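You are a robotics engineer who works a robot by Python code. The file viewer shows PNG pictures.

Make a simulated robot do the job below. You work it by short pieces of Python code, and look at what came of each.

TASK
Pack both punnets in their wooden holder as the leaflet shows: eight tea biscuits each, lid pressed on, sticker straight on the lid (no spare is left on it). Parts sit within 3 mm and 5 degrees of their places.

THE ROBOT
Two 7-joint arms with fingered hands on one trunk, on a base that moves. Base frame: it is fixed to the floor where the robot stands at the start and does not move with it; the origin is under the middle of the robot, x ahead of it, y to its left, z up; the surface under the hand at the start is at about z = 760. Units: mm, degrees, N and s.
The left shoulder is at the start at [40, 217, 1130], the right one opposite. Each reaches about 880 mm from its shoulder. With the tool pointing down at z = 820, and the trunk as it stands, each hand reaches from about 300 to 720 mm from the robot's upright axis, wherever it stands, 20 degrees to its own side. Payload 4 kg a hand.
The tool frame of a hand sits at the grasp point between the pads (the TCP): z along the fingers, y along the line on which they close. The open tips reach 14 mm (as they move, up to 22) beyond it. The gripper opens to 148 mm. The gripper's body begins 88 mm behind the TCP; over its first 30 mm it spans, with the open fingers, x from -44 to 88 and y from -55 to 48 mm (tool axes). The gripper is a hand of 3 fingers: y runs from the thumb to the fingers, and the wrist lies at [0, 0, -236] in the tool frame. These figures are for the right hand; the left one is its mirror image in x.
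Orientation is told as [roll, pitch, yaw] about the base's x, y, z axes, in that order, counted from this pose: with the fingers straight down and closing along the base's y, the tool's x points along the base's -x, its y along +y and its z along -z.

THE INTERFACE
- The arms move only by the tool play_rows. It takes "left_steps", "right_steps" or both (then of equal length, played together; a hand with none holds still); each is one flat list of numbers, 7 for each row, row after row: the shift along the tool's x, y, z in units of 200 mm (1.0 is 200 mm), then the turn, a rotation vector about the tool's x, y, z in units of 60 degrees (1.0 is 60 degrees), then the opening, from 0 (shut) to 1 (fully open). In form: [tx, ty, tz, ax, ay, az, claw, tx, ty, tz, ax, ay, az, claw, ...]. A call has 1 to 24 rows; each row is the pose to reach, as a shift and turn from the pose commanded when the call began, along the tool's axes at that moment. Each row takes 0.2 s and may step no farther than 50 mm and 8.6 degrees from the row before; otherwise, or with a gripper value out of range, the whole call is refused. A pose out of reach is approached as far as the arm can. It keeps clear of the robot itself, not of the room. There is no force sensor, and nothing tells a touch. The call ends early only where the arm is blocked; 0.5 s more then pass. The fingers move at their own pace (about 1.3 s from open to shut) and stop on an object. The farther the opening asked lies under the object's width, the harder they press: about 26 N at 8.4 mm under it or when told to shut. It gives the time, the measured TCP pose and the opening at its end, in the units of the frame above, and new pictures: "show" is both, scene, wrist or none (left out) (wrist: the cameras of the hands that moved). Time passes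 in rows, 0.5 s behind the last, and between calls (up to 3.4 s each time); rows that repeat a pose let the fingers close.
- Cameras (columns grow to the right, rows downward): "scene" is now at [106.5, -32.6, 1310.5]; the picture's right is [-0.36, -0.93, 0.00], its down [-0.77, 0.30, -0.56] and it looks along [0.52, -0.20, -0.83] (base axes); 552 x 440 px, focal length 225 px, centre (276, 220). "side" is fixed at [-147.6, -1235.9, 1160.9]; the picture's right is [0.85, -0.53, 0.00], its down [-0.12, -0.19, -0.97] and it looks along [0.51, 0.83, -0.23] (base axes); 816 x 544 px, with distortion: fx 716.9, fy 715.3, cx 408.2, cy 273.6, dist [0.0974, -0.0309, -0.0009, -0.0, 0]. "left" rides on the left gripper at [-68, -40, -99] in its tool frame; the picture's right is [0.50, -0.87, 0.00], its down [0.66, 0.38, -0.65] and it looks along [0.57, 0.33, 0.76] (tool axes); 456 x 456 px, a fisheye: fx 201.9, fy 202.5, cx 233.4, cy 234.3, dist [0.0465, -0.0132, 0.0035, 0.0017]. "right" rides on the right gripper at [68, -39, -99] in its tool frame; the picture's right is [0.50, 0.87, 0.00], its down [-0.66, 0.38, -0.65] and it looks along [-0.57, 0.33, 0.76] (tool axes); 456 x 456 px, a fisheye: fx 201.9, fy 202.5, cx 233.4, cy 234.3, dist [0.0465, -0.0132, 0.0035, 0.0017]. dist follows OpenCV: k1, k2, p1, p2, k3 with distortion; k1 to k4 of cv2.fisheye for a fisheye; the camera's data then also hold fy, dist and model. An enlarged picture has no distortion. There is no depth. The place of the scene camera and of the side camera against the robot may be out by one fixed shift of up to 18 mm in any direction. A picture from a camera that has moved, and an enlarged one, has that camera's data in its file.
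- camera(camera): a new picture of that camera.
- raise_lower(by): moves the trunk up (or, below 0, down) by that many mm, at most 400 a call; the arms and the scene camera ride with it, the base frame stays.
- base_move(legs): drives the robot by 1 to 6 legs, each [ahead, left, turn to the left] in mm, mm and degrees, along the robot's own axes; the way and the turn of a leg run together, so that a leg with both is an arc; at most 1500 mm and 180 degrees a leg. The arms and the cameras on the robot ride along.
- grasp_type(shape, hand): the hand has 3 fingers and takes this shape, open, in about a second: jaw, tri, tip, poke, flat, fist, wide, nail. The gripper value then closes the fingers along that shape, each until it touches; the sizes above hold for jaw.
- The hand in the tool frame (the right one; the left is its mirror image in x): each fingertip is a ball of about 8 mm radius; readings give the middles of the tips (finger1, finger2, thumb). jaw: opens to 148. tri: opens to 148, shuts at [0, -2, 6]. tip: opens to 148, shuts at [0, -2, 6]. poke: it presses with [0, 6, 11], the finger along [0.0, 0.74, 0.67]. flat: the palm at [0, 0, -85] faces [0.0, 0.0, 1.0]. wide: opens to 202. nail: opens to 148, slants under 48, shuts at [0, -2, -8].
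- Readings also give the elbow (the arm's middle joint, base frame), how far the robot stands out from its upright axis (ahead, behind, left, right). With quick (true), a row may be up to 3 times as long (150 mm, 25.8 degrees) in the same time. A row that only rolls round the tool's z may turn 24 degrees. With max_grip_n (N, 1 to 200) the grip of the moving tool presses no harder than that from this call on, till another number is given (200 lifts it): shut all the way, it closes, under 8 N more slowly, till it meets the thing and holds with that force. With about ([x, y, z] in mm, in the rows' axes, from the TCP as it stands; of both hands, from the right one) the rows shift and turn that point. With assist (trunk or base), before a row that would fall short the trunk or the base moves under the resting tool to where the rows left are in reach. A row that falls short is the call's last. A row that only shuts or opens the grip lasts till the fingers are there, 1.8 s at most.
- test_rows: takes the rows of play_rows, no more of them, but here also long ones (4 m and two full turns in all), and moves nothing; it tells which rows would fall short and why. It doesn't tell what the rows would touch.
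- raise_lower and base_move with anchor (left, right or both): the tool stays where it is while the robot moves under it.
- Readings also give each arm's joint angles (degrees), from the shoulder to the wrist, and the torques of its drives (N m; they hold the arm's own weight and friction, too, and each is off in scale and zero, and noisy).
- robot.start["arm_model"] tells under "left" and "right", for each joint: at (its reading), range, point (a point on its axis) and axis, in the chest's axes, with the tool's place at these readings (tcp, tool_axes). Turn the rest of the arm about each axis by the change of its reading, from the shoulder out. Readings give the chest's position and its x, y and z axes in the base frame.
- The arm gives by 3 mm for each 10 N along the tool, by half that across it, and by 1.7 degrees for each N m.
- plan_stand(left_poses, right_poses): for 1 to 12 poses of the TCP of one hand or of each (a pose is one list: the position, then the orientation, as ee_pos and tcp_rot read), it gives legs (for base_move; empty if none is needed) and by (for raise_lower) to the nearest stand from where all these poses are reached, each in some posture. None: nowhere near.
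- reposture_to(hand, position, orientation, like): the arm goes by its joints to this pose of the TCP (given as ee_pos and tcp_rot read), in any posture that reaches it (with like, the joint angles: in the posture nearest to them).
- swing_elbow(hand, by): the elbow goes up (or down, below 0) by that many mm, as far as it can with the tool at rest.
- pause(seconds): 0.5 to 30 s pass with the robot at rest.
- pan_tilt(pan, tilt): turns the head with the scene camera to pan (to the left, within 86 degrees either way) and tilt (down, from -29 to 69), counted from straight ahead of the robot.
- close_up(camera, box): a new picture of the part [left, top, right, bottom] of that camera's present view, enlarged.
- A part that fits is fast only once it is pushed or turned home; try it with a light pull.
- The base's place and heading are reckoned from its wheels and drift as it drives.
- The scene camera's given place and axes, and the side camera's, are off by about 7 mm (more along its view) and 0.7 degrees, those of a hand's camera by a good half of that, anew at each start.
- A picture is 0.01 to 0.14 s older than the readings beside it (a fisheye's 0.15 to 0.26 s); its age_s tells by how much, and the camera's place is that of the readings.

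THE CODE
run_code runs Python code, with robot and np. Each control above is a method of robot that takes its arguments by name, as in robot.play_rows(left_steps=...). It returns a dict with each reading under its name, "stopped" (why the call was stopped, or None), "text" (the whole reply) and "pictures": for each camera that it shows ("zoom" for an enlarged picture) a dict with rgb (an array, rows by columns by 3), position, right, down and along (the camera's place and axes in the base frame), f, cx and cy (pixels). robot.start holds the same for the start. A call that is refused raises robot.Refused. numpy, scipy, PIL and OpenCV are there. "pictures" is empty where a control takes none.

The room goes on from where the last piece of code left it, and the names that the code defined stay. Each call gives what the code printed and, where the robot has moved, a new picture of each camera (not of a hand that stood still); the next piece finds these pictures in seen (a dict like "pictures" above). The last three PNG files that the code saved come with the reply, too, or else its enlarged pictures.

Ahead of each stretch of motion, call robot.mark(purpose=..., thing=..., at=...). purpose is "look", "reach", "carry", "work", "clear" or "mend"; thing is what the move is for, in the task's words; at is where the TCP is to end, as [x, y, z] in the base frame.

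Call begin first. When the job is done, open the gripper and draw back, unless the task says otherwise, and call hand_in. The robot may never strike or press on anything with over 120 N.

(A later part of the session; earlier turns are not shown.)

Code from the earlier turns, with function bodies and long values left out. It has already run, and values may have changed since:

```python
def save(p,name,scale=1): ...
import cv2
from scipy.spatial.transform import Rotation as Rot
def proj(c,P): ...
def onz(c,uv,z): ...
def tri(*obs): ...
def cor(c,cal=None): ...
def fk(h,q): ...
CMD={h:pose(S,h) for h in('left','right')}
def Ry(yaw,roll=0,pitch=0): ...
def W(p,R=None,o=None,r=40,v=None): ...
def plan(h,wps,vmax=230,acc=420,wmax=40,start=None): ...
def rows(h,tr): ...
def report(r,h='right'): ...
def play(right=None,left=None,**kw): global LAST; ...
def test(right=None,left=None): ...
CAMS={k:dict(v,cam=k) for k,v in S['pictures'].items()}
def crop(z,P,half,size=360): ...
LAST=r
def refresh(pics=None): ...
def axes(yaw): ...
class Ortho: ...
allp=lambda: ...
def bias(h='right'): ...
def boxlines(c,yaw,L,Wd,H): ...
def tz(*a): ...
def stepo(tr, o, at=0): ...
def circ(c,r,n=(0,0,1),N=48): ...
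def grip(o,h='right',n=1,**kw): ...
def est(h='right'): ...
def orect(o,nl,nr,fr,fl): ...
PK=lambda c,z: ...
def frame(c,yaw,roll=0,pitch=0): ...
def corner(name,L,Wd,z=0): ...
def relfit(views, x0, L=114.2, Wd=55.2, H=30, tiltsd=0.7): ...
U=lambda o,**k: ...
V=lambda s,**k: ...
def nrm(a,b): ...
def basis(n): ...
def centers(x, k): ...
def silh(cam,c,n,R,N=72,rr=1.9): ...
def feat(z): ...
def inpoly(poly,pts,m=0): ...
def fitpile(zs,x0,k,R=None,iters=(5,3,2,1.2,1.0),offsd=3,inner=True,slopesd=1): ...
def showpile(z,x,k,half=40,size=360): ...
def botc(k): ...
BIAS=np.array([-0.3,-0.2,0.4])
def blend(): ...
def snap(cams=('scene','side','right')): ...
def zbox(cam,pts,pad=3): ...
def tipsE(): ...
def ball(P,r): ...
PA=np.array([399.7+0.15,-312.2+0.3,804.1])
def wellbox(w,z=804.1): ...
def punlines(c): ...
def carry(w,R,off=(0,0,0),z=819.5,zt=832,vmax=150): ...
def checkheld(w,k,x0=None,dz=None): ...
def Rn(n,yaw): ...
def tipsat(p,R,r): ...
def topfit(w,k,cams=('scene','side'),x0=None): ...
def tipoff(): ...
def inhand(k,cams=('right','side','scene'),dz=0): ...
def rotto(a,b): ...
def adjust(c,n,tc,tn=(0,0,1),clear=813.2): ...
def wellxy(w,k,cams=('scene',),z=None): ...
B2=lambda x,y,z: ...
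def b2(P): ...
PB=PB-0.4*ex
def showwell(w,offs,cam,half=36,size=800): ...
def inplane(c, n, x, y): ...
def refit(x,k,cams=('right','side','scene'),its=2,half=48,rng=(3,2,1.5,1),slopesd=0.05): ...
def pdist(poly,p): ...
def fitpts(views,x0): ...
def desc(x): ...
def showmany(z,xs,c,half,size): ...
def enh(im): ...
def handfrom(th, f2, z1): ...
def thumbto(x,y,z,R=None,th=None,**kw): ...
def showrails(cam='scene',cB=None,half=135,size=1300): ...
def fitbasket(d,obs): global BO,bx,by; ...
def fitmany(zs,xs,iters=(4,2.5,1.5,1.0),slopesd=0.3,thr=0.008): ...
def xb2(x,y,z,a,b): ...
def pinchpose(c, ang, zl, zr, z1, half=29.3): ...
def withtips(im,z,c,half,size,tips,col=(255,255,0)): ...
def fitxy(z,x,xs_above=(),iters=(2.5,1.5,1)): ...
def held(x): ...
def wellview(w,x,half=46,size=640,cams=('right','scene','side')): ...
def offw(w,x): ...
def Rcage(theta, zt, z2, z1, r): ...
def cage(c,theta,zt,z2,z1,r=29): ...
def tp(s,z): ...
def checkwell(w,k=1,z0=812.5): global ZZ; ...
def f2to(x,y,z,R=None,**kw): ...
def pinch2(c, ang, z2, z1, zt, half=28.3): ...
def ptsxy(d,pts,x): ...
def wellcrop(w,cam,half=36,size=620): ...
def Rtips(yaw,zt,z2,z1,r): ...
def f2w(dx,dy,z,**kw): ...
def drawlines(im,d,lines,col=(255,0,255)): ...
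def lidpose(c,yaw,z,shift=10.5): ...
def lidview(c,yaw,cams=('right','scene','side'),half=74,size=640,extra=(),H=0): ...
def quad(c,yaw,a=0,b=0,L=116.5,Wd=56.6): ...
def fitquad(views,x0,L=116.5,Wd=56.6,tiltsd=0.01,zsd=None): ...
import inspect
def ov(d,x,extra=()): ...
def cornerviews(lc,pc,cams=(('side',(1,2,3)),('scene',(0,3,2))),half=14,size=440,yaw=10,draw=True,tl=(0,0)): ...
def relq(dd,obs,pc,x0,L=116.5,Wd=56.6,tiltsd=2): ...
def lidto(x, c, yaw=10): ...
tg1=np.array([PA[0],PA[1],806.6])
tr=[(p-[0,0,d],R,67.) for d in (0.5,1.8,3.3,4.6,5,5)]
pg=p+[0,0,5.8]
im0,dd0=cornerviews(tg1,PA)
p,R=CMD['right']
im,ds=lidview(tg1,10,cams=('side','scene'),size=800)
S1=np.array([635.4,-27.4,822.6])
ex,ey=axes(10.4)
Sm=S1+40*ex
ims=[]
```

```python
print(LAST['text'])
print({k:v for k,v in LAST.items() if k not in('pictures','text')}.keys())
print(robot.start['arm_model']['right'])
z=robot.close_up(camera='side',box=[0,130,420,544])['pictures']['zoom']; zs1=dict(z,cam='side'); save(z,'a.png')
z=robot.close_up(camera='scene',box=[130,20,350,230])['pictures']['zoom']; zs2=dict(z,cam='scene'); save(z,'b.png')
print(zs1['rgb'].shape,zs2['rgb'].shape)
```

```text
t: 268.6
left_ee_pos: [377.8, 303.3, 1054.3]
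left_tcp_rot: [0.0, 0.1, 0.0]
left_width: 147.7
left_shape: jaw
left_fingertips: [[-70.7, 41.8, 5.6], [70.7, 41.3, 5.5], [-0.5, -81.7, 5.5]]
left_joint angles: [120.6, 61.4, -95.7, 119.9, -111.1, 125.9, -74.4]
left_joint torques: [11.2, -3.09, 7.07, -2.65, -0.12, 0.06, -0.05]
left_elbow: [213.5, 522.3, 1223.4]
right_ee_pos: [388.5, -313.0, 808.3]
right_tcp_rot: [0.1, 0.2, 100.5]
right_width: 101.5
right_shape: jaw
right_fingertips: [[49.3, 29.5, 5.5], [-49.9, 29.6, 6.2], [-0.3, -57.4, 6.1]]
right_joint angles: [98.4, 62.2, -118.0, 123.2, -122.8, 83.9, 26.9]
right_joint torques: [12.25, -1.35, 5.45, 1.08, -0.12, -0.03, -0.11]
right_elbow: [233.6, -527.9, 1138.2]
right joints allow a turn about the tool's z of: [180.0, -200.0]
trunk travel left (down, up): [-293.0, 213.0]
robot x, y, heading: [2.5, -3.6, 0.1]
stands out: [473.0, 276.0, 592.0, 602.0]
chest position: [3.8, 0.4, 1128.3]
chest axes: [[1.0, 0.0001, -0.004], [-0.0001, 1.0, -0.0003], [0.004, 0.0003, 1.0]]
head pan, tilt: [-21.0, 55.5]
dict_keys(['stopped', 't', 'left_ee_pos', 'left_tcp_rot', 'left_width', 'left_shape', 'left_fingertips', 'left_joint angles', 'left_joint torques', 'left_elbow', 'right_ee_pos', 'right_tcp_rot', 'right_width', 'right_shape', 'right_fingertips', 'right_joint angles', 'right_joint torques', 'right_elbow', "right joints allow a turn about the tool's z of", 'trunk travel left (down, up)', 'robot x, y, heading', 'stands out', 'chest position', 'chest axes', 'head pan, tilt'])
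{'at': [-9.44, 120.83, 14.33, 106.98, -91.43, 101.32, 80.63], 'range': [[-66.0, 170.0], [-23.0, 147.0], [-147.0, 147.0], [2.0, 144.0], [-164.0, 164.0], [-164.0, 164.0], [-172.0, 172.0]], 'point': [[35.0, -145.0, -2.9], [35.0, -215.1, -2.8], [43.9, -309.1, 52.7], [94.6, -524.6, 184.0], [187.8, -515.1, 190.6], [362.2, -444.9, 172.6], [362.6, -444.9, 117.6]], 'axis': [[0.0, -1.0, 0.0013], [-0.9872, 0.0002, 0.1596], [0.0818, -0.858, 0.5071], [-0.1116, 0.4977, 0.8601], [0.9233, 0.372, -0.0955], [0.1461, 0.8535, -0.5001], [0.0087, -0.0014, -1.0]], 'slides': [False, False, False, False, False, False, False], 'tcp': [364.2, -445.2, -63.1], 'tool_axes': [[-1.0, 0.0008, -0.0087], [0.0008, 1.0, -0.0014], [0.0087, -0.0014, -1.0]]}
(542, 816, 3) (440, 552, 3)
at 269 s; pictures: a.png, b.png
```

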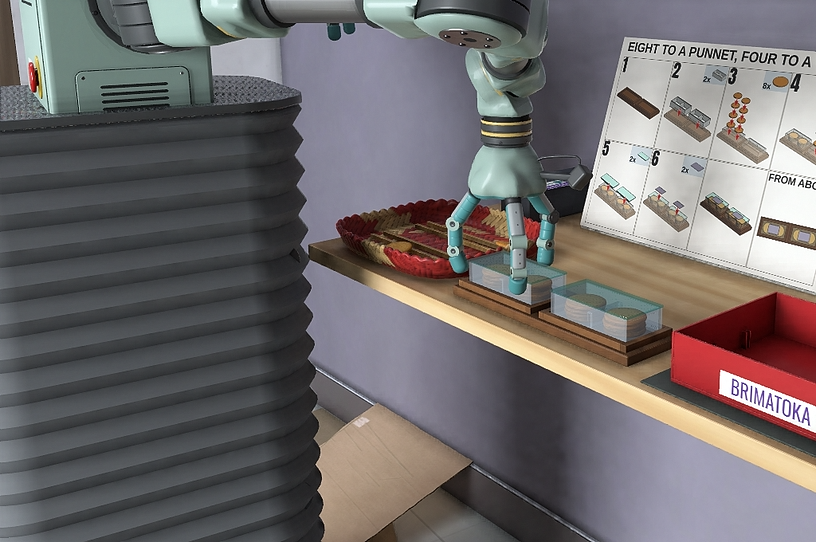

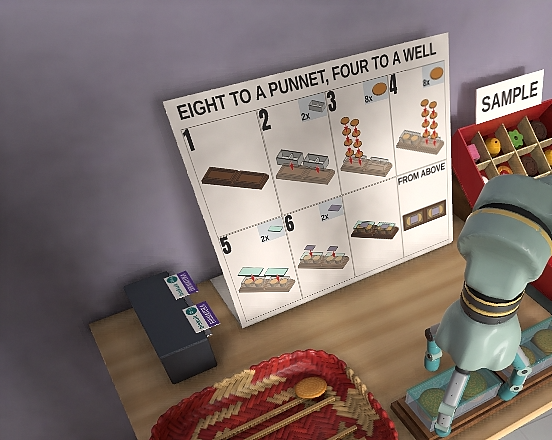

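```python
c1,c2=cor(zs1),cor(zs2)
def loc(P): P=np.array(P)-S1; return np.round([P@ex,P@ey,P[2]+S1[2]],1)
for n,a,b in(('TL',(624,38),(163,101)),('BL',(580,224),(243,327))):
    P,r=tri((c1,a),(c2,b)); print(n,P.round(1),r.round(1),loc(P))
for uv in((207,281),(222,275)): print('foot',loc(onz(c2,uv,764)))
print('table left far',onz(c2,(89,324),762.5).round(), loc(onz(c2,(89,324),762.5)))
for uv in((308,245),(560,352),(816,463)): P=onz(c1,uv,762.5); print('edge',P.round(1),(P@axes(10)[0]).round(1))
cs=cor(CAMS['scene'])
for uv in((300,253),(380,206)): P=onz(cs,uv,762.5); print('edge scene',P.round(1),(P@axes(10)[0]).round(1))
for uv in((72,425),(77,385),(92,355),(118,327),(250,263),(272,257),(300,258),(327,269),(352,302)):
    P=onz(cs,uv,1010); print(P.round(),np.hypot(*P[:2]).round(),np.degrees(np.arctan2(P[1],P[0])).round())
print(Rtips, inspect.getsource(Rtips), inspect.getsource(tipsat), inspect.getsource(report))
```

```text
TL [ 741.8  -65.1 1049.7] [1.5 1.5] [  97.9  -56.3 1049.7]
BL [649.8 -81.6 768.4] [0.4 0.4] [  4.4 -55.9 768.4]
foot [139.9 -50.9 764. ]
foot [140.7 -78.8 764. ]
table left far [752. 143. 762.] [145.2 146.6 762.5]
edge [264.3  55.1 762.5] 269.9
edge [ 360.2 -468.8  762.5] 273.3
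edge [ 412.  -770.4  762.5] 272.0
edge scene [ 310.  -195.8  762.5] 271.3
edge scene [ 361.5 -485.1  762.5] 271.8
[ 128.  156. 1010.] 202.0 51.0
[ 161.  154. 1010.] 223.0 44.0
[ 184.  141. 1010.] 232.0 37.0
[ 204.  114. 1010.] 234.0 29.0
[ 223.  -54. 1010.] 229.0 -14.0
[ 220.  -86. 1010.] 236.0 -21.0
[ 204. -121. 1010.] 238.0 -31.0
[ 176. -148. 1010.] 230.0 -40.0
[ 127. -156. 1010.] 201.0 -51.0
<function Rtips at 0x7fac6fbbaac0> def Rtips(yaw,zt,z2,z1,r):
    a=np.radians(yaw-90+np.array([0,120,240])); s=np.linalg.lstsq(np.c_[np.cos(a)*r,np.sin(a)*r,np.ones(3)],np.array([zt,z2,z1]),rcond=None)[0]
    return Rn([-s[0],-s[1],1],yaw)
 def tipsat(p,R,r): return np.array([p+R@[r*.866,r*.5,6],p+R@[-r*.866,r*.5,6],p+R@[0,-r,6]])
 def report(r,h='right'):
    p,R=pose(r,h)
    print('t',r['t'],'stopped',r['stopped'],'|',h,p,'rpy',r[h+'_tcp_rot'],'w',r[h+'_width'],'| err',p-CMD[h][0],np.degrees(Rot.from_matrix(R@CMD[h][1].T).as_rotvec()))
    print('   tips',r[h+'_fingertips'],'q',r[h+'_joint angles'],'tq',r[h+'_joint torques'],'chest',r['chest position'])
at 269 s; pictures: none, as the robot has not moved
```

```python
z=robot.close_up(camera='side',box=[220,380,420,544])['pictures']['zoom']; zs3=dict(z,cam='side'); save(enh(z['rgb']),'a.png',1.4)
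z=robot.close_up(camera='scene',box=[0,130,230,400])['pictures']['zoom']; zs4=dict(z,cam='scene'); save(enh(z['rgb']),'b.png',2)
z=robot.close_up(camera='scene',box=[140,135,232,208])['pictures']['zoom']; zs5=dict(z,cam='scene'); save(enh(z['rgb']),'c.png',2)
print(zs3['rgb'].shape,zs4['rgb'].shape,zs5['rgb'].shape)
```

```text
(542, 816, 3) (440, 552, 3) (440, 552, 3)
at 269 s; pictures: a.png, b.png, c.png
```

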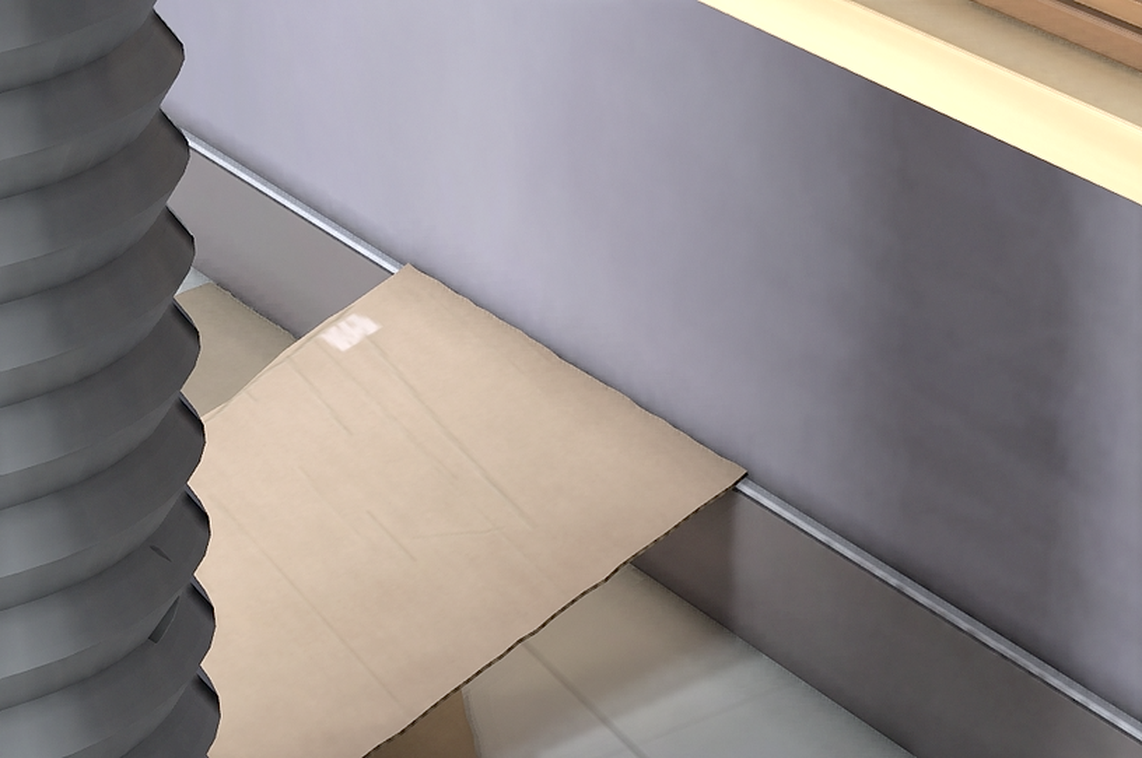

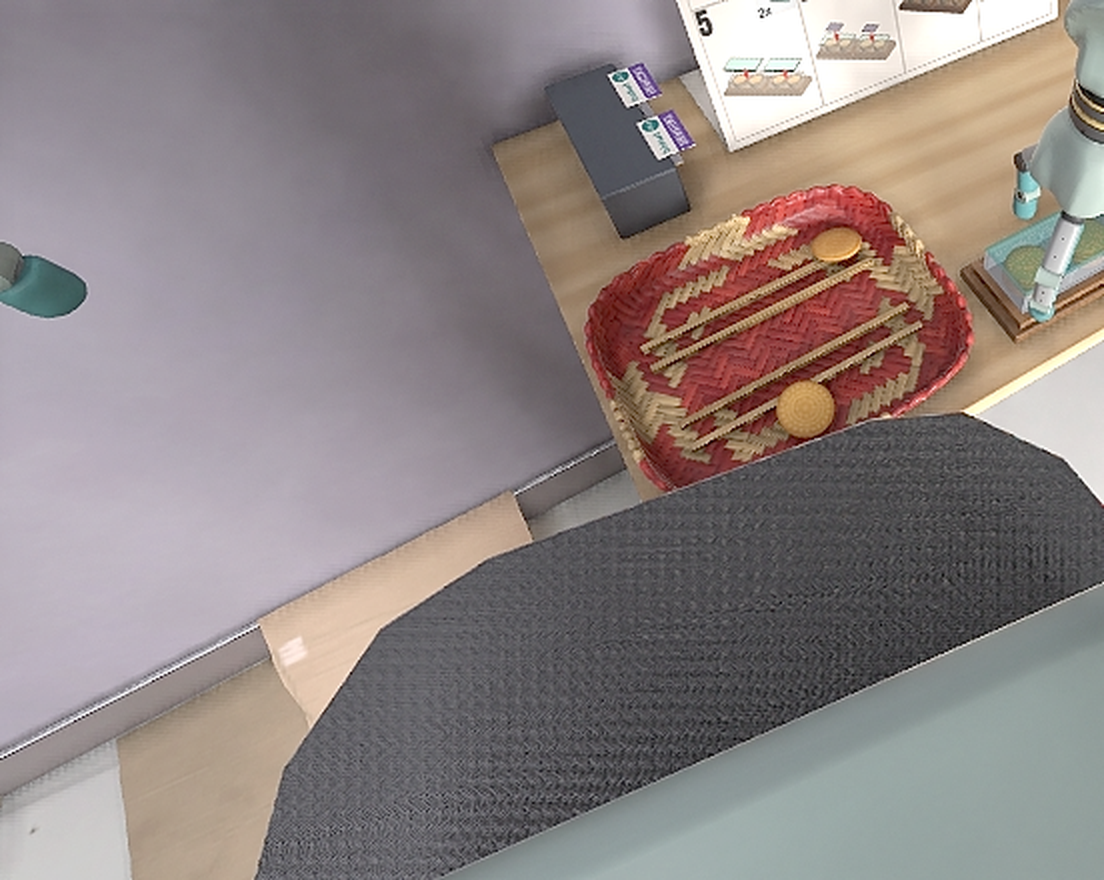

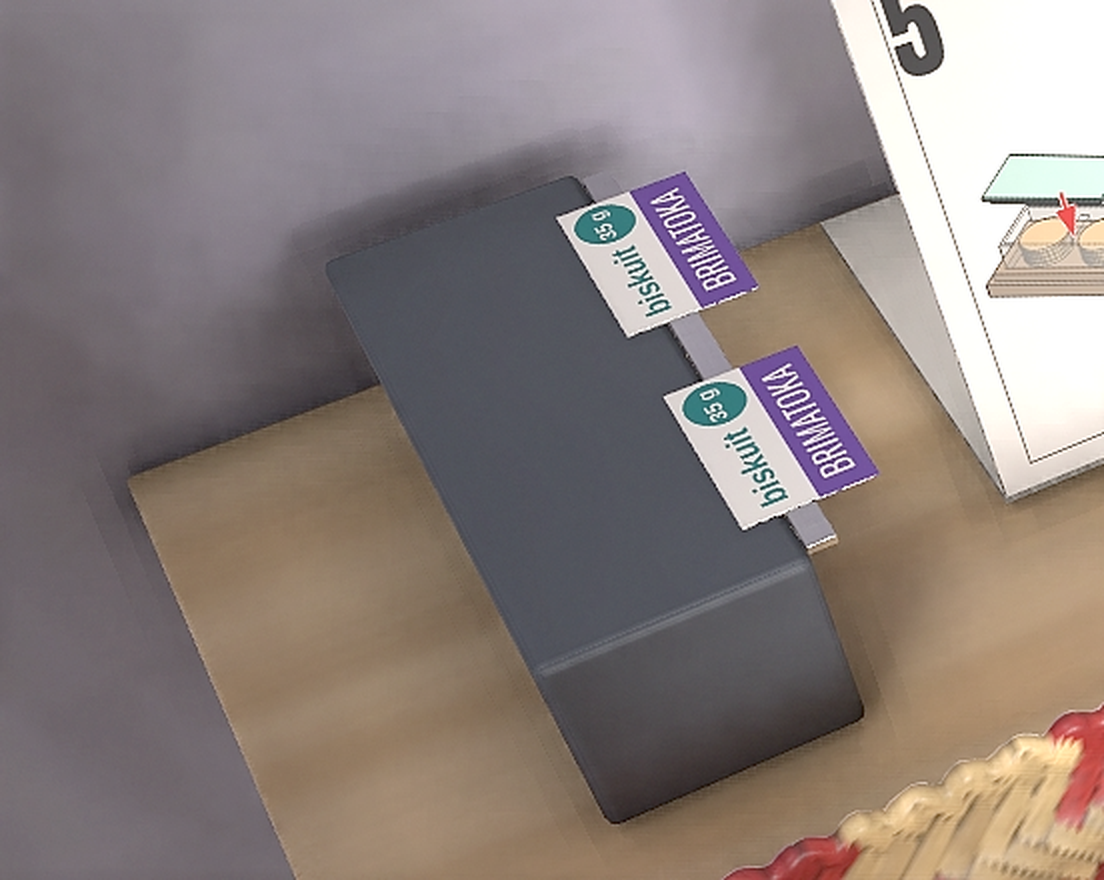

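```python
c3,c4,c5=cor(zs3),cor(zs4),cor(zs5)
for uv in((632,565),(905,755),(195,270)): print('skirt side',loc(onz(c3,np.array(uv)/1.4,0)))
for uv in((0,797),(265,660),(625,472)): print('skirt scene',loc(onz(c4,np.array(uv)/2,0)))
for a,b in(((410,263),(257,621)),((748,474),(511,491))):
    P,r=tri((c3,np.array(a)/1.4),(c4,np.array(b)/2)); print('card',loc(P),r.round(1))
for uv in((128,481),(370,388),(760,247),(820,224)): print('far edge',loc(onz(c5,np.array(uv)/2,762.5)))
for n,uv in(('boxfl',(326,265)),('boxfr',(578,174)),('boxnl',(538,668)),('boxnr',(806,558)),('rail n',(808,546)),('rail n',(836,536)),('rail',(697,312)),('rail',(730,372)),('rail',(615,176))): print(n,loc(onz(c5,np.array(uv)/2,821.5)))
for uv in((555,217),(685,171),(758,289),(628,337),(663,395),(797,345),(879,476),(742,530)): print('st',loc(onz(c5,np.array(uv)/2,822.6)))
```

```text
skirt side [148.7 533.2   0. ]
skirt side [142.5 259.4   0. ]
skirt side [ 153.9 1098.2    0. ]
skirt scene [ 151.4 1198.8    0. ]
skirt scene [144.8 849.8   0. ]
skirt scene [137.  253.4   0. ]
card [146.6 781.5 121.4] [1.2 1.2]
card [145.9 407.8 117. ] [0.8 0.8]
far edge [144.2 147.2 762.5]
far edge [144.9  79.1 762.5]
far edge [142.5 -37.4 762.5]
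far edge [142.7 -56.4 762.5]
boxfl [121.9  75.  821.5]
boxfr [121.9   6.4 821.5]
boxnl [-42.4  75.6 821.5]
boxnr [-42.8   9.  821.5]
rail n [-39.4   7.1 821.5]
rail n [-39.9   0.  821.5]
rail [ 53.3  -0.7 821.5]
rail [ 27.7   0.4 821.5]
rail [115.9  -1.8 821.5]
st [106.9  17.8 822.6]
st [106.3 -18.3 822.6]
st [ 51.8 -17.2 822.6]
st [ 52.4  17.9 822.6]
st [ 27.4  18.  822.6]
st [ 26.7 -17.6 822.6]
st [-27.8 -16.7 822.6]
st [-27.1  18.7 822.6]
at 269 s; pictures: none, as the robot has not moved
```

```python
S1=np.array([635.4,-27.4,822.6])-0.2*ex+0.3*ey; S2=S1+79.6*ex-0.3*ey
def stpose(c,yaw=10.4,lean=22,pitch=0,r=40.9,ypin=-11.3,dz=0):
    # yaw: heading of the sticker's long axis; thumb and finger 1 on its short edges, finger 2 free
    e1,e2=axes(yaw); R=Rot.from_rotvec(np.radians(-pitch)*e2).as_matrix()@Rot.from_rotvec(np.radians(-lean)*e1).as_matrix()@Ry(yaw+240)
    return np.array(c)+ypin*e2+[0,0,dz]-R@np.array([.433*r,-.25*r,6]),R
p,R=stpose(S2); print(p,[loc(t) for t in tipsat(p,R,40.9)],loc(p+R@[0,0,-236]),loc(p+R@[68,-39,-99]))
def turned(pr,phi):
    Q=Rot.from_euler('z',-phi,degrees=True).as_matrix(); return Q@pr[0],Q@pr[1]
tA=np.array([PA[0],PA[1],813.]); tB=np.array([PB[0],PB[1],813.])
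for phi in(0,15,20,25,30):
    out=[]
    for n,pr in(('S1',stpose(S1)),('S2',stpose(S2)),('A',stpose(tA,-80)),('B',stpose(tB,-80))):
        q=turned(pr,phi); p0,R0_=CMD['right']
        tr=plan('right',[W(p0+[0,0,60],R0_),W((p0+q[0])/2+[0,0,60],Ry(170-phi)),W(q[0]+[0,0,25],q[1]),W(q[0],q[1])])
        ii=np.unique(np.round(np.linspace(0,len(tr)-1,min(len(tr),24))).astype(int))
        r=robot.test_rows(right_steps=rows('right',[tr[i] for i in ii])); print(phi,n,r['text'][:330].replace('\n',' | '))
```

```text
[718.55 -40.62 835.82] [array([115. , -11.6, 822.6]), array([ 79.6, -68.5, 845.6]), array([ 44.2, -11.6, 822.6])] [  79.6   60.1 1054.6] [ 79.8  81.5 898.2]
0 S1 every row is in reach | right fingertips at the last pose, as now bent (base frame): [[685.0, -22.0, 819.0], [650.0, -110.0, 852.0], [586.0, -40.0, 819.0]]
0 S2 right hand would fall short: row 19, 20, 21, 22, 23, 24 (row 19: the arm is stretched; short by 22.0 mm and 8.0 degrees; no clear posture reaches the last pose from here; it does with the base 200.0 mm ahead and 0.0 to the left; it does with the tool turned by [12.0, -25.0, 11.0] degrees about the base axes; with assist the robo
0 A every row is in reach | right fingertips at the last pose, as now bent (base frame): [[405.0, -362.0, 810.0], [317.0, -327.0, 842.0], [388.0, -263.0, 810.0]]
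0 B every row is in reach | right fingertips at the last pose, as now bent (base frame): [[430.0, -508.0, 810.0], [343.0, -472.0, 842.0], [413.0, -409.0, 810.0]]
15 S1 every row is in reach | right fingertips at the last pose, as now bent (base frame): [[656.0, -198.0, 819.0], [600.0, -274.0, 852.0], [556.0, -190.0, 819.0]]
15 S2 right hand would fall short: row 21, 22 (row 21: the arm is stretched; short by 15.0 mm and 0.0 degrees; no clear posture reaches the last pose from here; it does with the base 100.0 mm ahead and 0.0 to the left; it does with the tool turned by [3.0, -14.0, 5.0] degrees about the base axes; with assist the robot looks for a plac
15 A every row is in reach | right fingertips at the last pose, as now bent (base frame): [[297.0, -455.0, 810.0], [222.0, -398.0, 842.0], [306.0, -355.0, 810.0]]
15 B every row is in reach | right fingertips at the last pose, as now bent (base frame): [[284.0, -602.0, 810.0], [209.0, -545.0, 842.0], [293.0, -502.0, 810.0]]
20 S1 every row is in reach | right fingertips at the last pose, as now bent (base frame): [[636.0, -255.0, 820.0], [574.0, -326.0, 852.0], [537.0, -238.0, 819.0]]
20 S2 every row is in reach | right fingertips at the last pose, as now bent (base frame): [[715.0, -268.0, 820.0], [652.0, -339.0, 852.0], [616.0, -251.0, 819.0]]
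20 A every row is in reach | right fingertips at the last pose, as now bent (base frame): [[257.0, -479.0, 810.0], [186.0, -416.0, 842.0], [274.0, -380.0, 810.0]]
20 B every row is in reach | right fingertips at the last pose, as now bent (base frame): [[231.0, -624.0, 810.0], [160.0, -561.0, 842.0], [248.0, -526.0, 810.0]]
25 S1 every row is in reach | right fingertips at the last pose, as now bent (base frame): [[612.0, -309.0, 819.0], [543.0, -374.0, 852.0], [515.0, -284.0, 819.0]]
25 S2 every row is in reach | right fingertips at the last pose, as now bent (base frame): [[689.0, -329.0, 819.0], [620.0, -395.0, 852.0], [592.0, -304.0, 819.0]]
25 A every row is in reach | right fingertips at the last pose, as now bent (base frame): [[214.0, -499.0, 810.0], [149.0, -430.0, 842.0], [240.0, -402.0, 810.0]]
25 B every row is in reach | right fingertips at the last pose, as now bent (base frame): [[176.0, -642.0, 810.0], [111.0, -573.0, 842.0], [202.0, -545.0, 810.0]]
30 S1 every row is in reach | right fingertips at the last pose, as now bent (base frame): [[582.0, -361.0, 819.0], [508.0, -420.0, 852.0], [488.0, -328.0, 819.0]]
30 S2 every row is in reach | right fingertips at the last pose, as now bent (base frame): [[657.0, -388.0, 819.0], [583.0, -447.0, 852.0], [563.0, -354.0, 819.0]]
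30 A every row is in reach | right fingertips at the last pose, as now bent (base frame): [[170.0, -516.0, 810.0], [111.0, -442.0, 842.0], [204.0, -422.0, 810.0]]
30 B every row is in reach | right fingertips at the last pose, as now bent (base frame): [[119.0, -655.0, 810.0], [61.0, -581.0, 842.0], [154.0, -561.0, 810.0]]
at 269 s; pictures: scene, side
```

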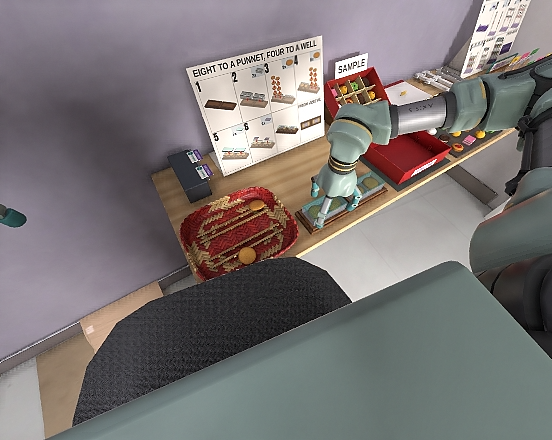

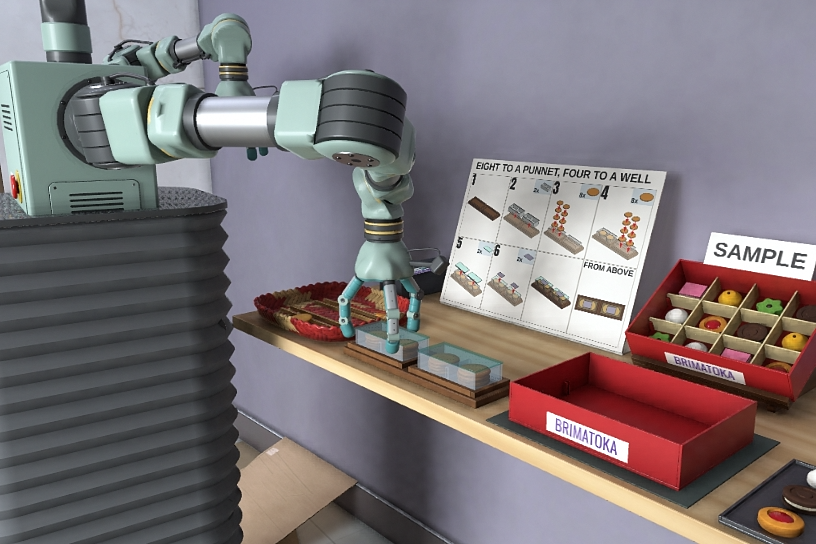

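```python
pS,RS=stpose(S1); pS=pS-BIAS
p0,R0_=CMD['right']; ph=pS+[0,0,14]
tr=plan('right',[W(p0+[0,0,34],R0_,r=16),W(p0+[45,70,72],Ry(140),r=60),W(pS-75*ex-8*ey+[0,0,48],RS,r=45),W(ph,RS,v=90)],vmax=220,wmax=41)
tr=stepo(tr,71.5,6)
print(len(tr)); test(tr)
for p,R,o in tr[::3]: print(loc(p),loc(p+R@[68,-39,-99]),tipsat(p,R,50)[:,2].round())
```

```text
27
27 rows: every row is in reach
right fingertips at the last pose, as now bent (base frame): [[685.0, -21.0, 833.0], [650.0, -109.0, 866.0], [586.0, -39.0, 833.0]]
[-294.4 -237.4  816.5] [-255.6 -305.2  915.7] [811. 810. 811.]
[-273.1 -214.6  856.7] [-218.  -270.2  955.8] [851. 851. 851.]
[-229.3 -170.7  876.9] [-156.1 -198.9  975.9] [871. 871. 871.]
[-202.4 -146.4  880.8] [-117.8 -136.5  974. ] [876. 878. 870.]
[-168.  -116.5  881.7] [-88.4 -67.5 966.6] [876. 884. 868.]
[-132.8  -86.1  882.3] [-74.1  -3.7 958. ] [874. 889. 866.]
[-98.6 -57.1 882.6] [-73.   46.8 949.6] [871. 894. 867.]
[-71.2 -41.  878.4] [-70.9  68.7 940.8] [863. 892. 863.]
[-23.  -30.4 860. ] [-22.8  79.4 922.4] [845. 873. 845.]
at 269 s; pictures: scene, side
```

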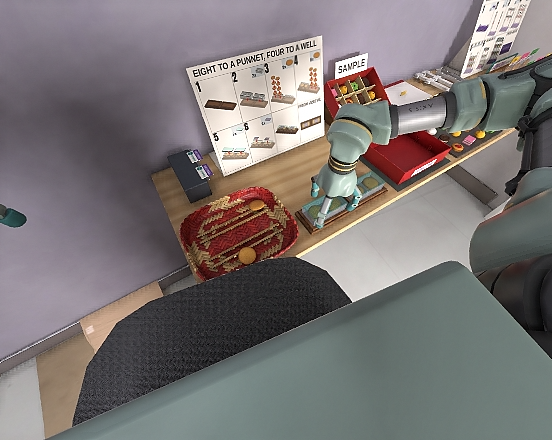

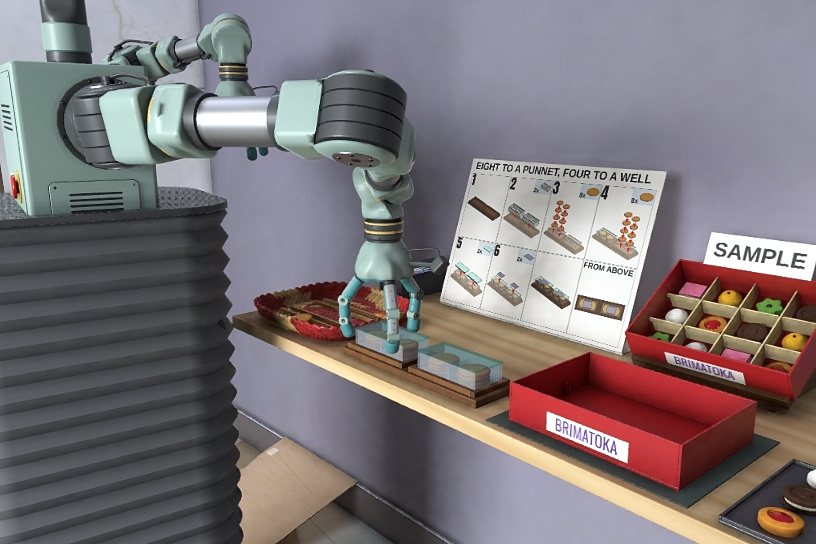

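```python
robot.mark(purpose='reach',thing='near sticker',at=[float(v) for v in ph])
play(tr); snap(); print(LAST['stands out'],LAST['right_elbow'])
def stview(c,yaw,cams=('right','scene','side'),half=55,size=900,extra=(),off=(0,0,6),tips=True):
    ims=[]; ds=[]
    for cam in cams:
        cc=np.array(c)+off; z=zbox(cam,ball(cc,half+10),3); d=crop(z,cc,half,size); ds.append(d)
        im=drawlines(enh(d['rgb']).copy(),d,boxlines(c,yaw+90,54.4,35.6,0)[:1]); im=drawlines(im,d,list(extra),(255,255,0))
        if tips:
            cm=cor(d)
            for t in tipsE():
                uv=proj(cm,t)[0]; rr=8*cm['f']/((t-cm['position'])@cm['along'])
                cv2.circle(im,tuple(np.round((uv-.5)*16).astype(int)),int(rr*16),(255,60,0),1,cv2.LINE_AA,4); cv2.circle(im,tuple(np.round((uv-.5)*16).astype(int)),32,(255,60,0),-1,cv2.LINE_AA,4)
        ims.append(im)
    return ims,ds
ims,ds=stview(S1,10.4,half=62,size=1000,extra=boxlines(S2,100.4,54.4,35.6,0)[:1])
for im,n in zip(ims,'abc'): save(im,n+'.png')
print([loc(t) for t in tipsE()])
```

```text
t 276.0 stopped None | right [643.  -53.9 848.8] rpy [11.1, -19.1, -111.4] w 71.4 | err [ 2.49  0.59 -0.62] [-0.05  0.34  0.01]
   tips [[37.6, 22.1, 6.2], [-38.1, 21.6, 6.3], [1.0, -44.7, 6.1]] q [93.6, -12.0, -127.1, 32.3, -106.4, 102.3, -150.7] tq [20.77, -0.29, 1.89, -2.86, -0.3, 0.08, -0.13] chest [5.5, 1.4, 1129.0]
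reading-cmd, cam-cmd [ 2.49  0.59 -0.62] [ 2.11  2.08 -0.98]
[704.0, 276.0, 593.0, 280.0] [394.7, -117.1, 1126.4]
[array([ 39.7,  -9.7, 835. ]), array([  1.6, -70.3, 859.6]), array([-36.4,  -8.1, 834.9])]
at 276 s; pictures: scene, right, side, a.png, b.png, c.png
```

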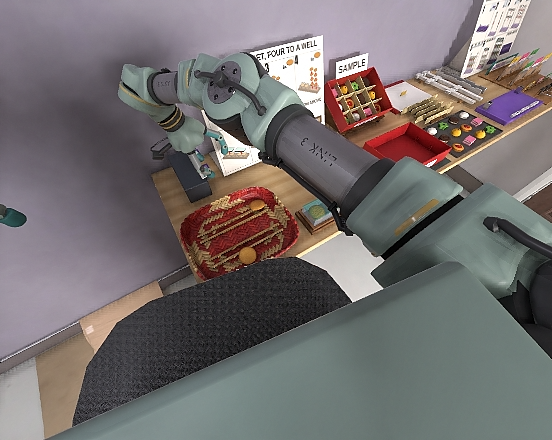

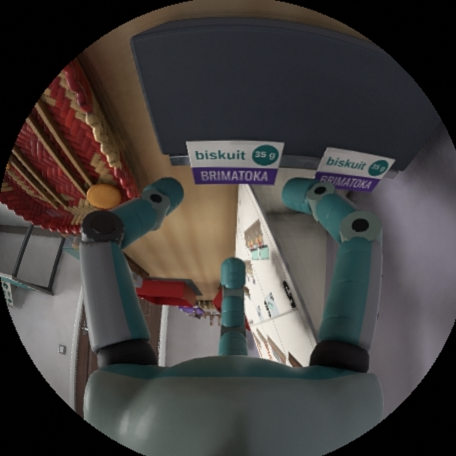

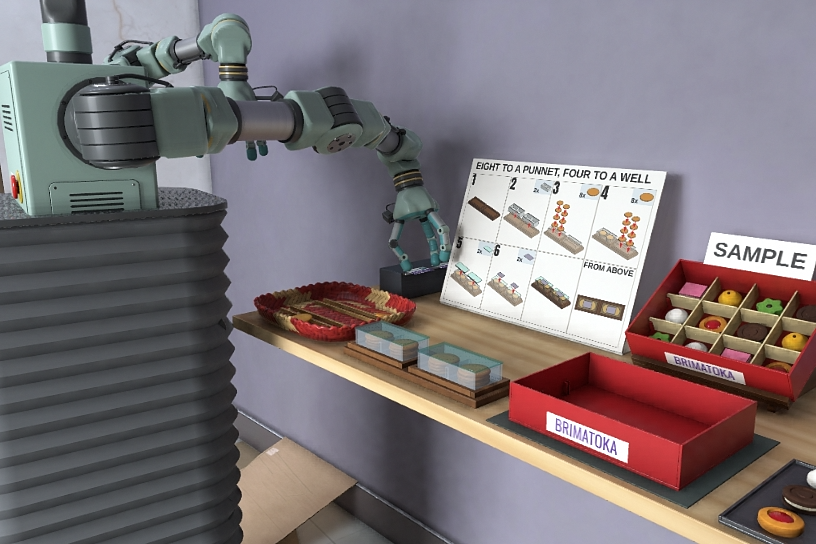

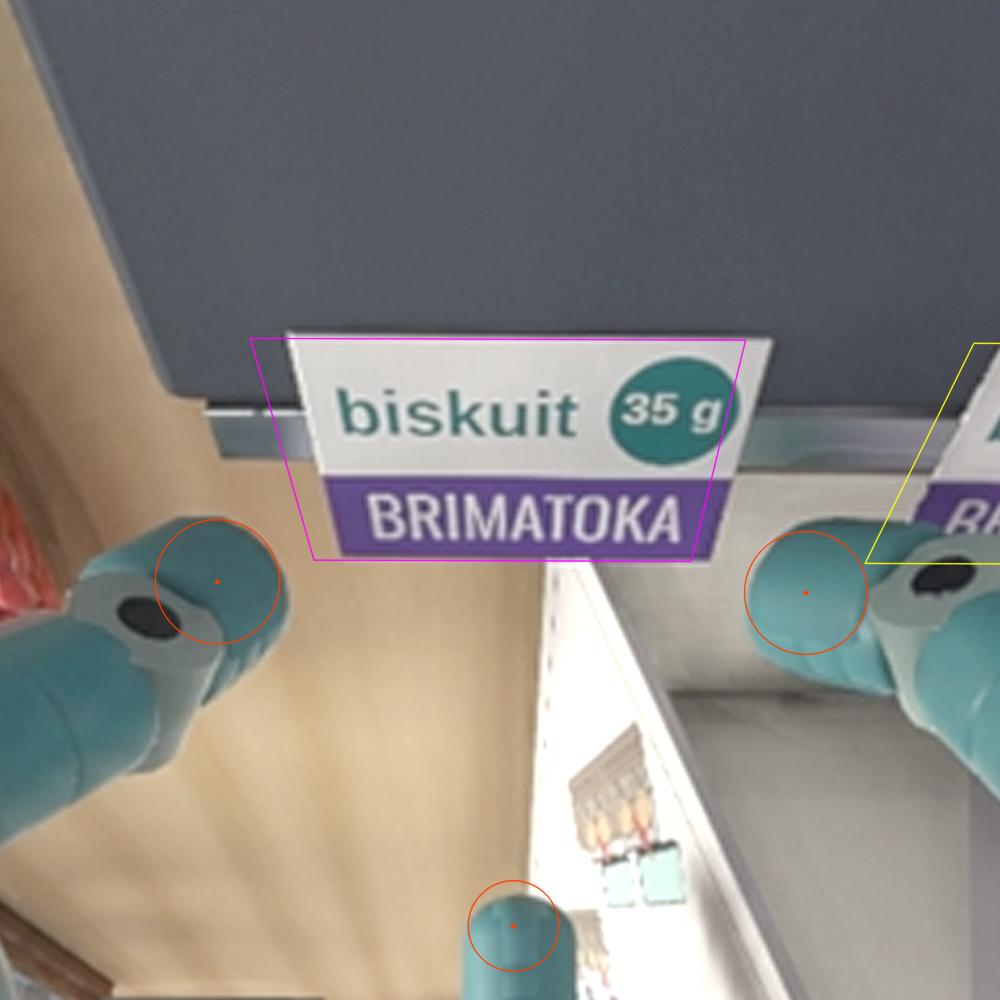

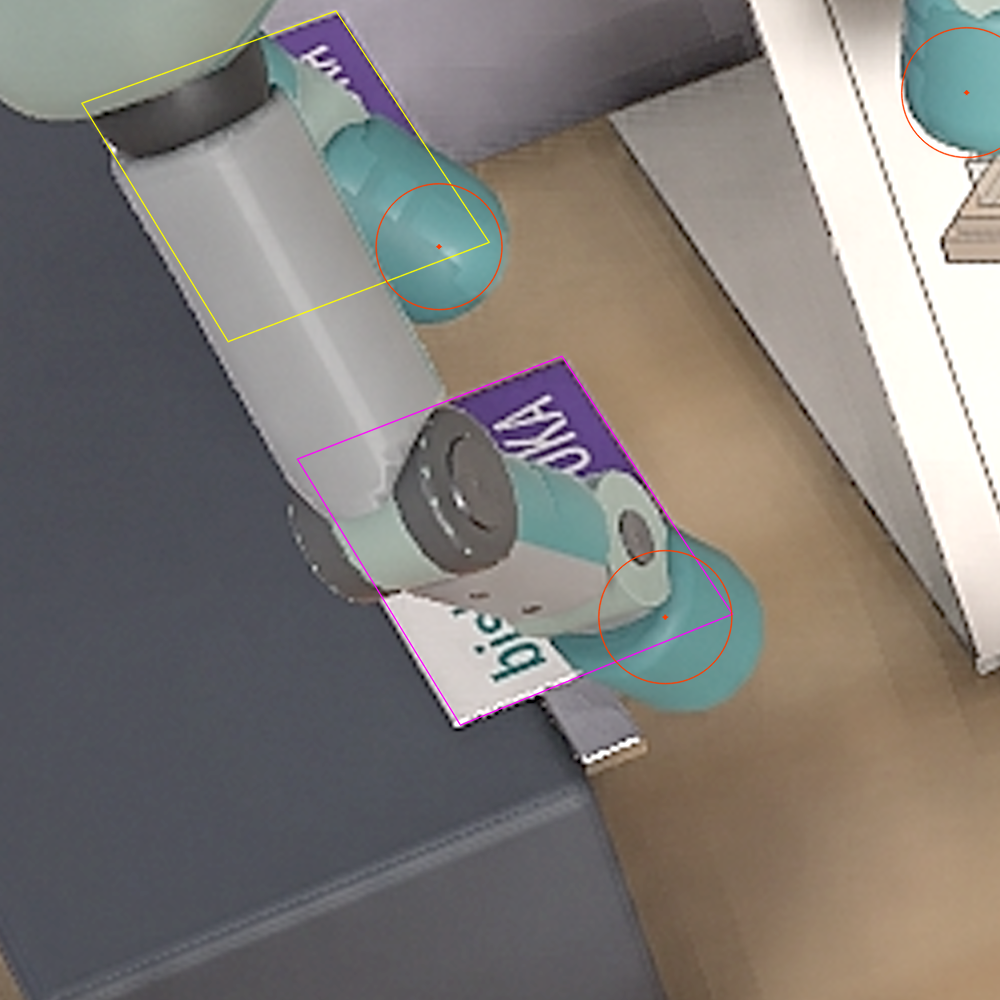

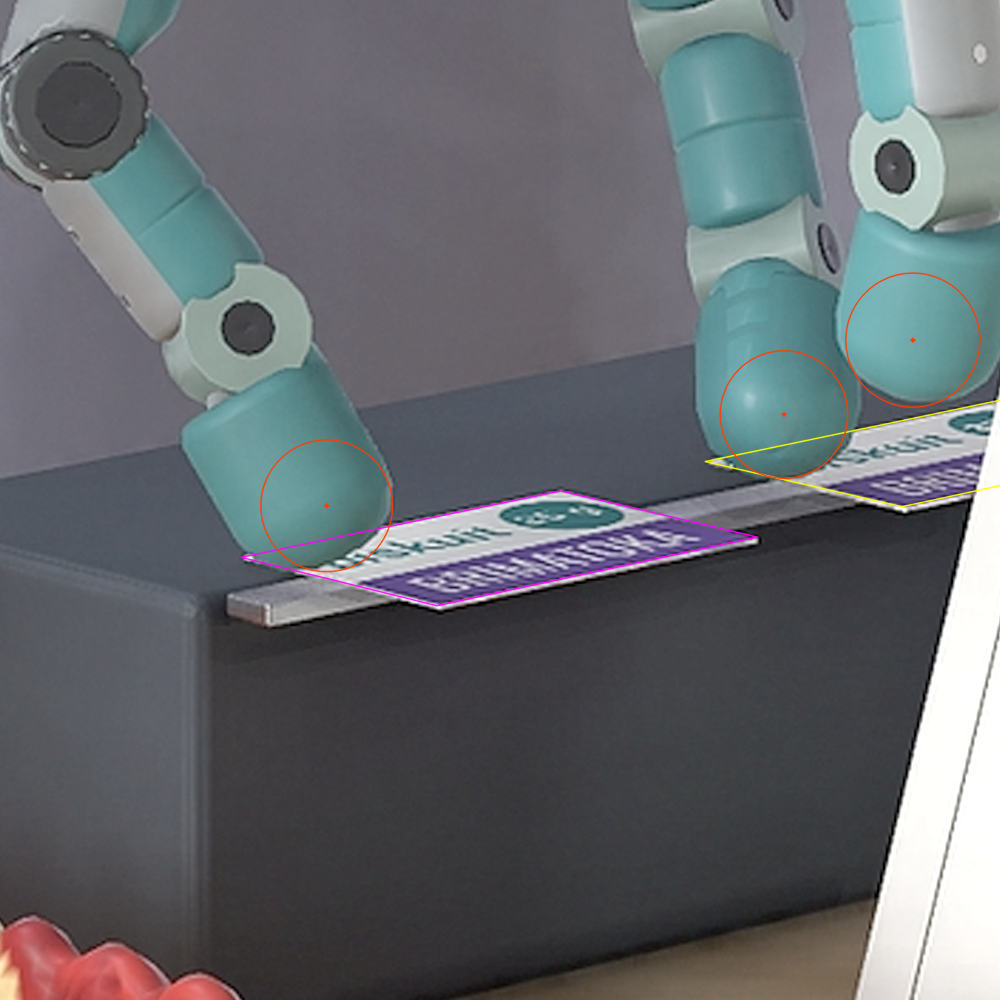

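```python
SL,SW=54.4,35.6
def stfit(views,c,yaw,tiltsd=0.01,zsd=None):
    # corner order for quad(yaw+90): (-e2,-e1) right-near, right-far, left-far, left-near
    return fitquad(views,[*c,yaw+90,0,0],L=SL,Wd=SW,tiltsd=tiltsd,zsd=zsd)
print([loc(q) for q in quad(S1,100.4,0,0,SL,SW)])
hv=[(ds[0],[(340,555),(711,561),(774,339),(287,332)])]
xs=stfit(hv,S1,10.4); print('free z',loc(xs[:3]))
xs=stfit(hv,S1,10.4,zsd=0.3); print('held z',loc(xs[:3]))
cr=cor(ds[0]); print('cam',loc(cr['position']))
for uv in((700,692),(900,698)): print('strut',loc(onz(cr,uv,764)))
for uv in((225,459),(205,410),(800,472)): print('rail',loc(onz(cr,uv,821.7)))
for uv in((291,600),(747,595)): print('tip inner',loc(onz(cr,uv,835)))
c1_,c2_=cor(ds[1]),cor(ds[2])
for n,a,b in(('thumb',(684,632),(316,497)),('f1',(432,256),(778,408)),('f2',(970,85),(912,332))):
    P,r=tri((c1_,a),(c2_,b)); print(n,loc(P),r.round(1))
z=zbox('side',ball(S1+[0,0,60],90),3); dK=crop(z,S1+[5,0,55],80,1200); save(enh(dK['rgb']),'a.png')
z=robot.close_up(camera='right',box=[230,100,456,400])['pictures']['zoom']; save(enh(z['rgb']),'b.png',2)
```

```text
[array([-27.2, -17.8, 822.6]), array([ 27.2, -17.8, 822.6]), array([ 27.2,  17.8, 822.6]), array([-27.2,  17.8, 822.6])]
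quad [638.8 -27.4 821. ] yaw 99.81 tilt [-0.25  0.32] rms 0.12
free z [  3.5  -1.  821. ]
quad [638.6 -26.5 822.1] yaw 99.8 tilt [-0.18  0.03] rms 0.29
held z [  3.5  -0.  822.1]
cam [  2.5  84.2 913. ]
strut [  55.2 -139.7  764. ]
strut [ 114.6 -142.5  764. ]
rail [-35.1  -0.  821.7]
rail [-35.4   7.5 821.7]
rail [ 38.7  -1.8 821.7]
tip inner [-27.7 -11.5 835. ]
tip inner [ 32.2 -10.2 835. ]
thumb [-39.9  -9.2 836. ] [0.9 0.9]
f1 [ 39.3  -8.6 835.2] [0.7 0.7]
f2 [  1.1 -70.8 860.8] [0.1 0.1]
at 276 s; pictures: a.png, b.png
```

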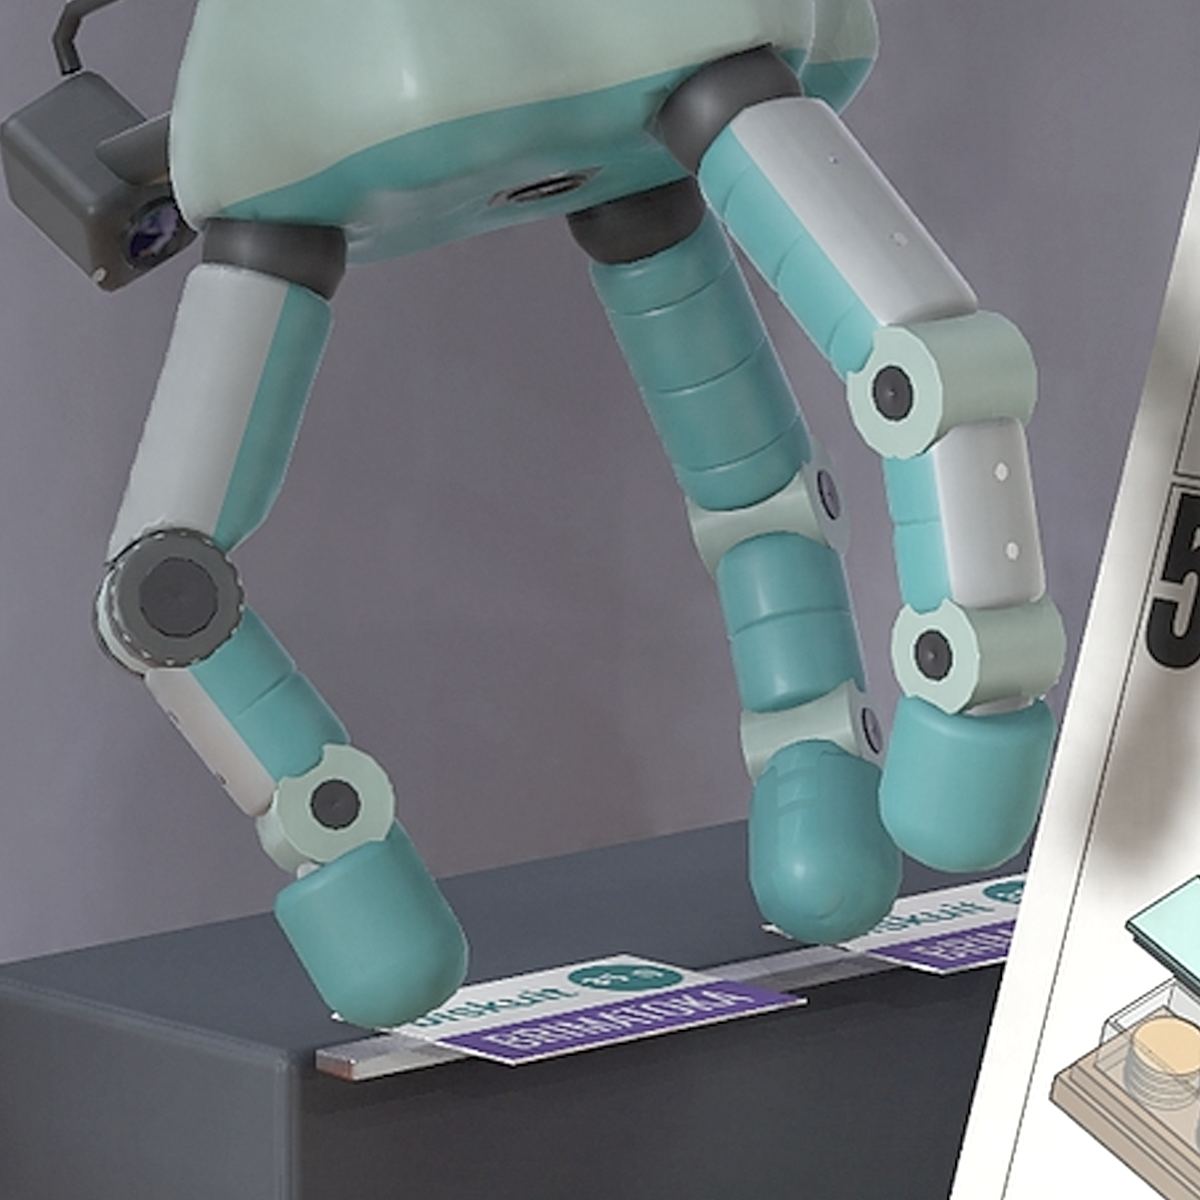

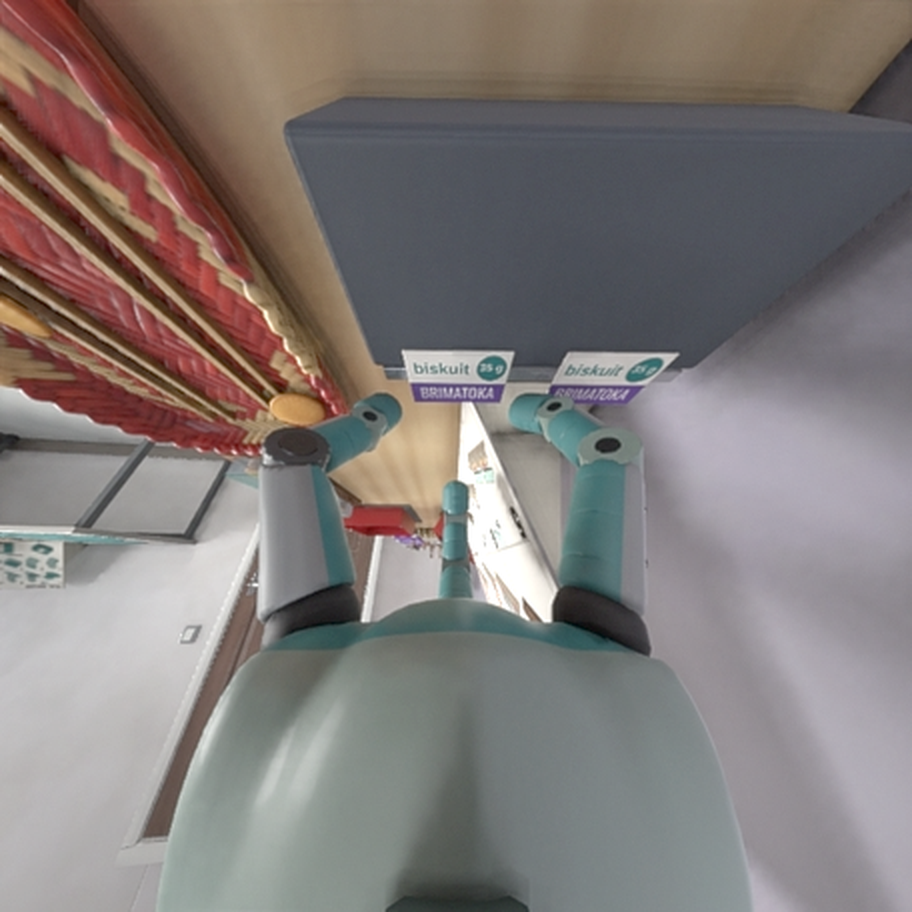

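```python
p,R=CMD['right']; Q=Rot.from_euler('z',-0.4,degrees=True).as_matrix()
mid=p+R@np.array([.433*43,-.25*43,6]); Rg=Q@R; pg=mid+0.8*ex-1.5*ey-[0,0,12.2]-Rg@np.array([.433*43,-.25*43,6])
tr=plan('right',[W(pg+[0,0,7],Rg,r=2),W(pg,Rg)],vmax=25)
robot.mark(purpose='reach',thing='near sticker',at=[float(v) for v in pg])
play(tr); snap(); print(LAST['stands out'])
ims,ds=stview(S1,10.4,half=52,size=1000,off=(0,0,3))
for im,n in zip(ims,'abc'): save(im,n+'.png')
print([loc(t) for t in tipsE()])
```

```text
t 277.3 stopped None | right [643.1 -54.6 836.5] rpy [11.2, -19.1, -111.9] w 71.4 | err [ 1.66  1.25 -0.72] [-0.08  0.26 -0.06]
   tips [[37.6, 22.1, 6.2], [-38.1, 21.6, 6.3], [1.0, -44.7, 6.1]] q [91.7, -12.8, -127.5, 29.5, -106.5, 101.9, -151.2] tq [20.62, -0.41, 1.68, -2.81, -0.26, 0.09, -0.12] chest [5.5, 1.6, 1129.0]
reading-cmd, cam-cmd [ 1.66  1.25 -0.72] [ 0.31  1.51 -0.12]
[705.0, 276.0, 593.0, 280.0]
[array([ 39.7, -11.3, 823.1]), array([  1.1, -71.6, 847.7]), array([-36.4,  -9.1, 822.9])]
at 277 s; pictures: scene, right, side, a.png, b.png, c.png
```

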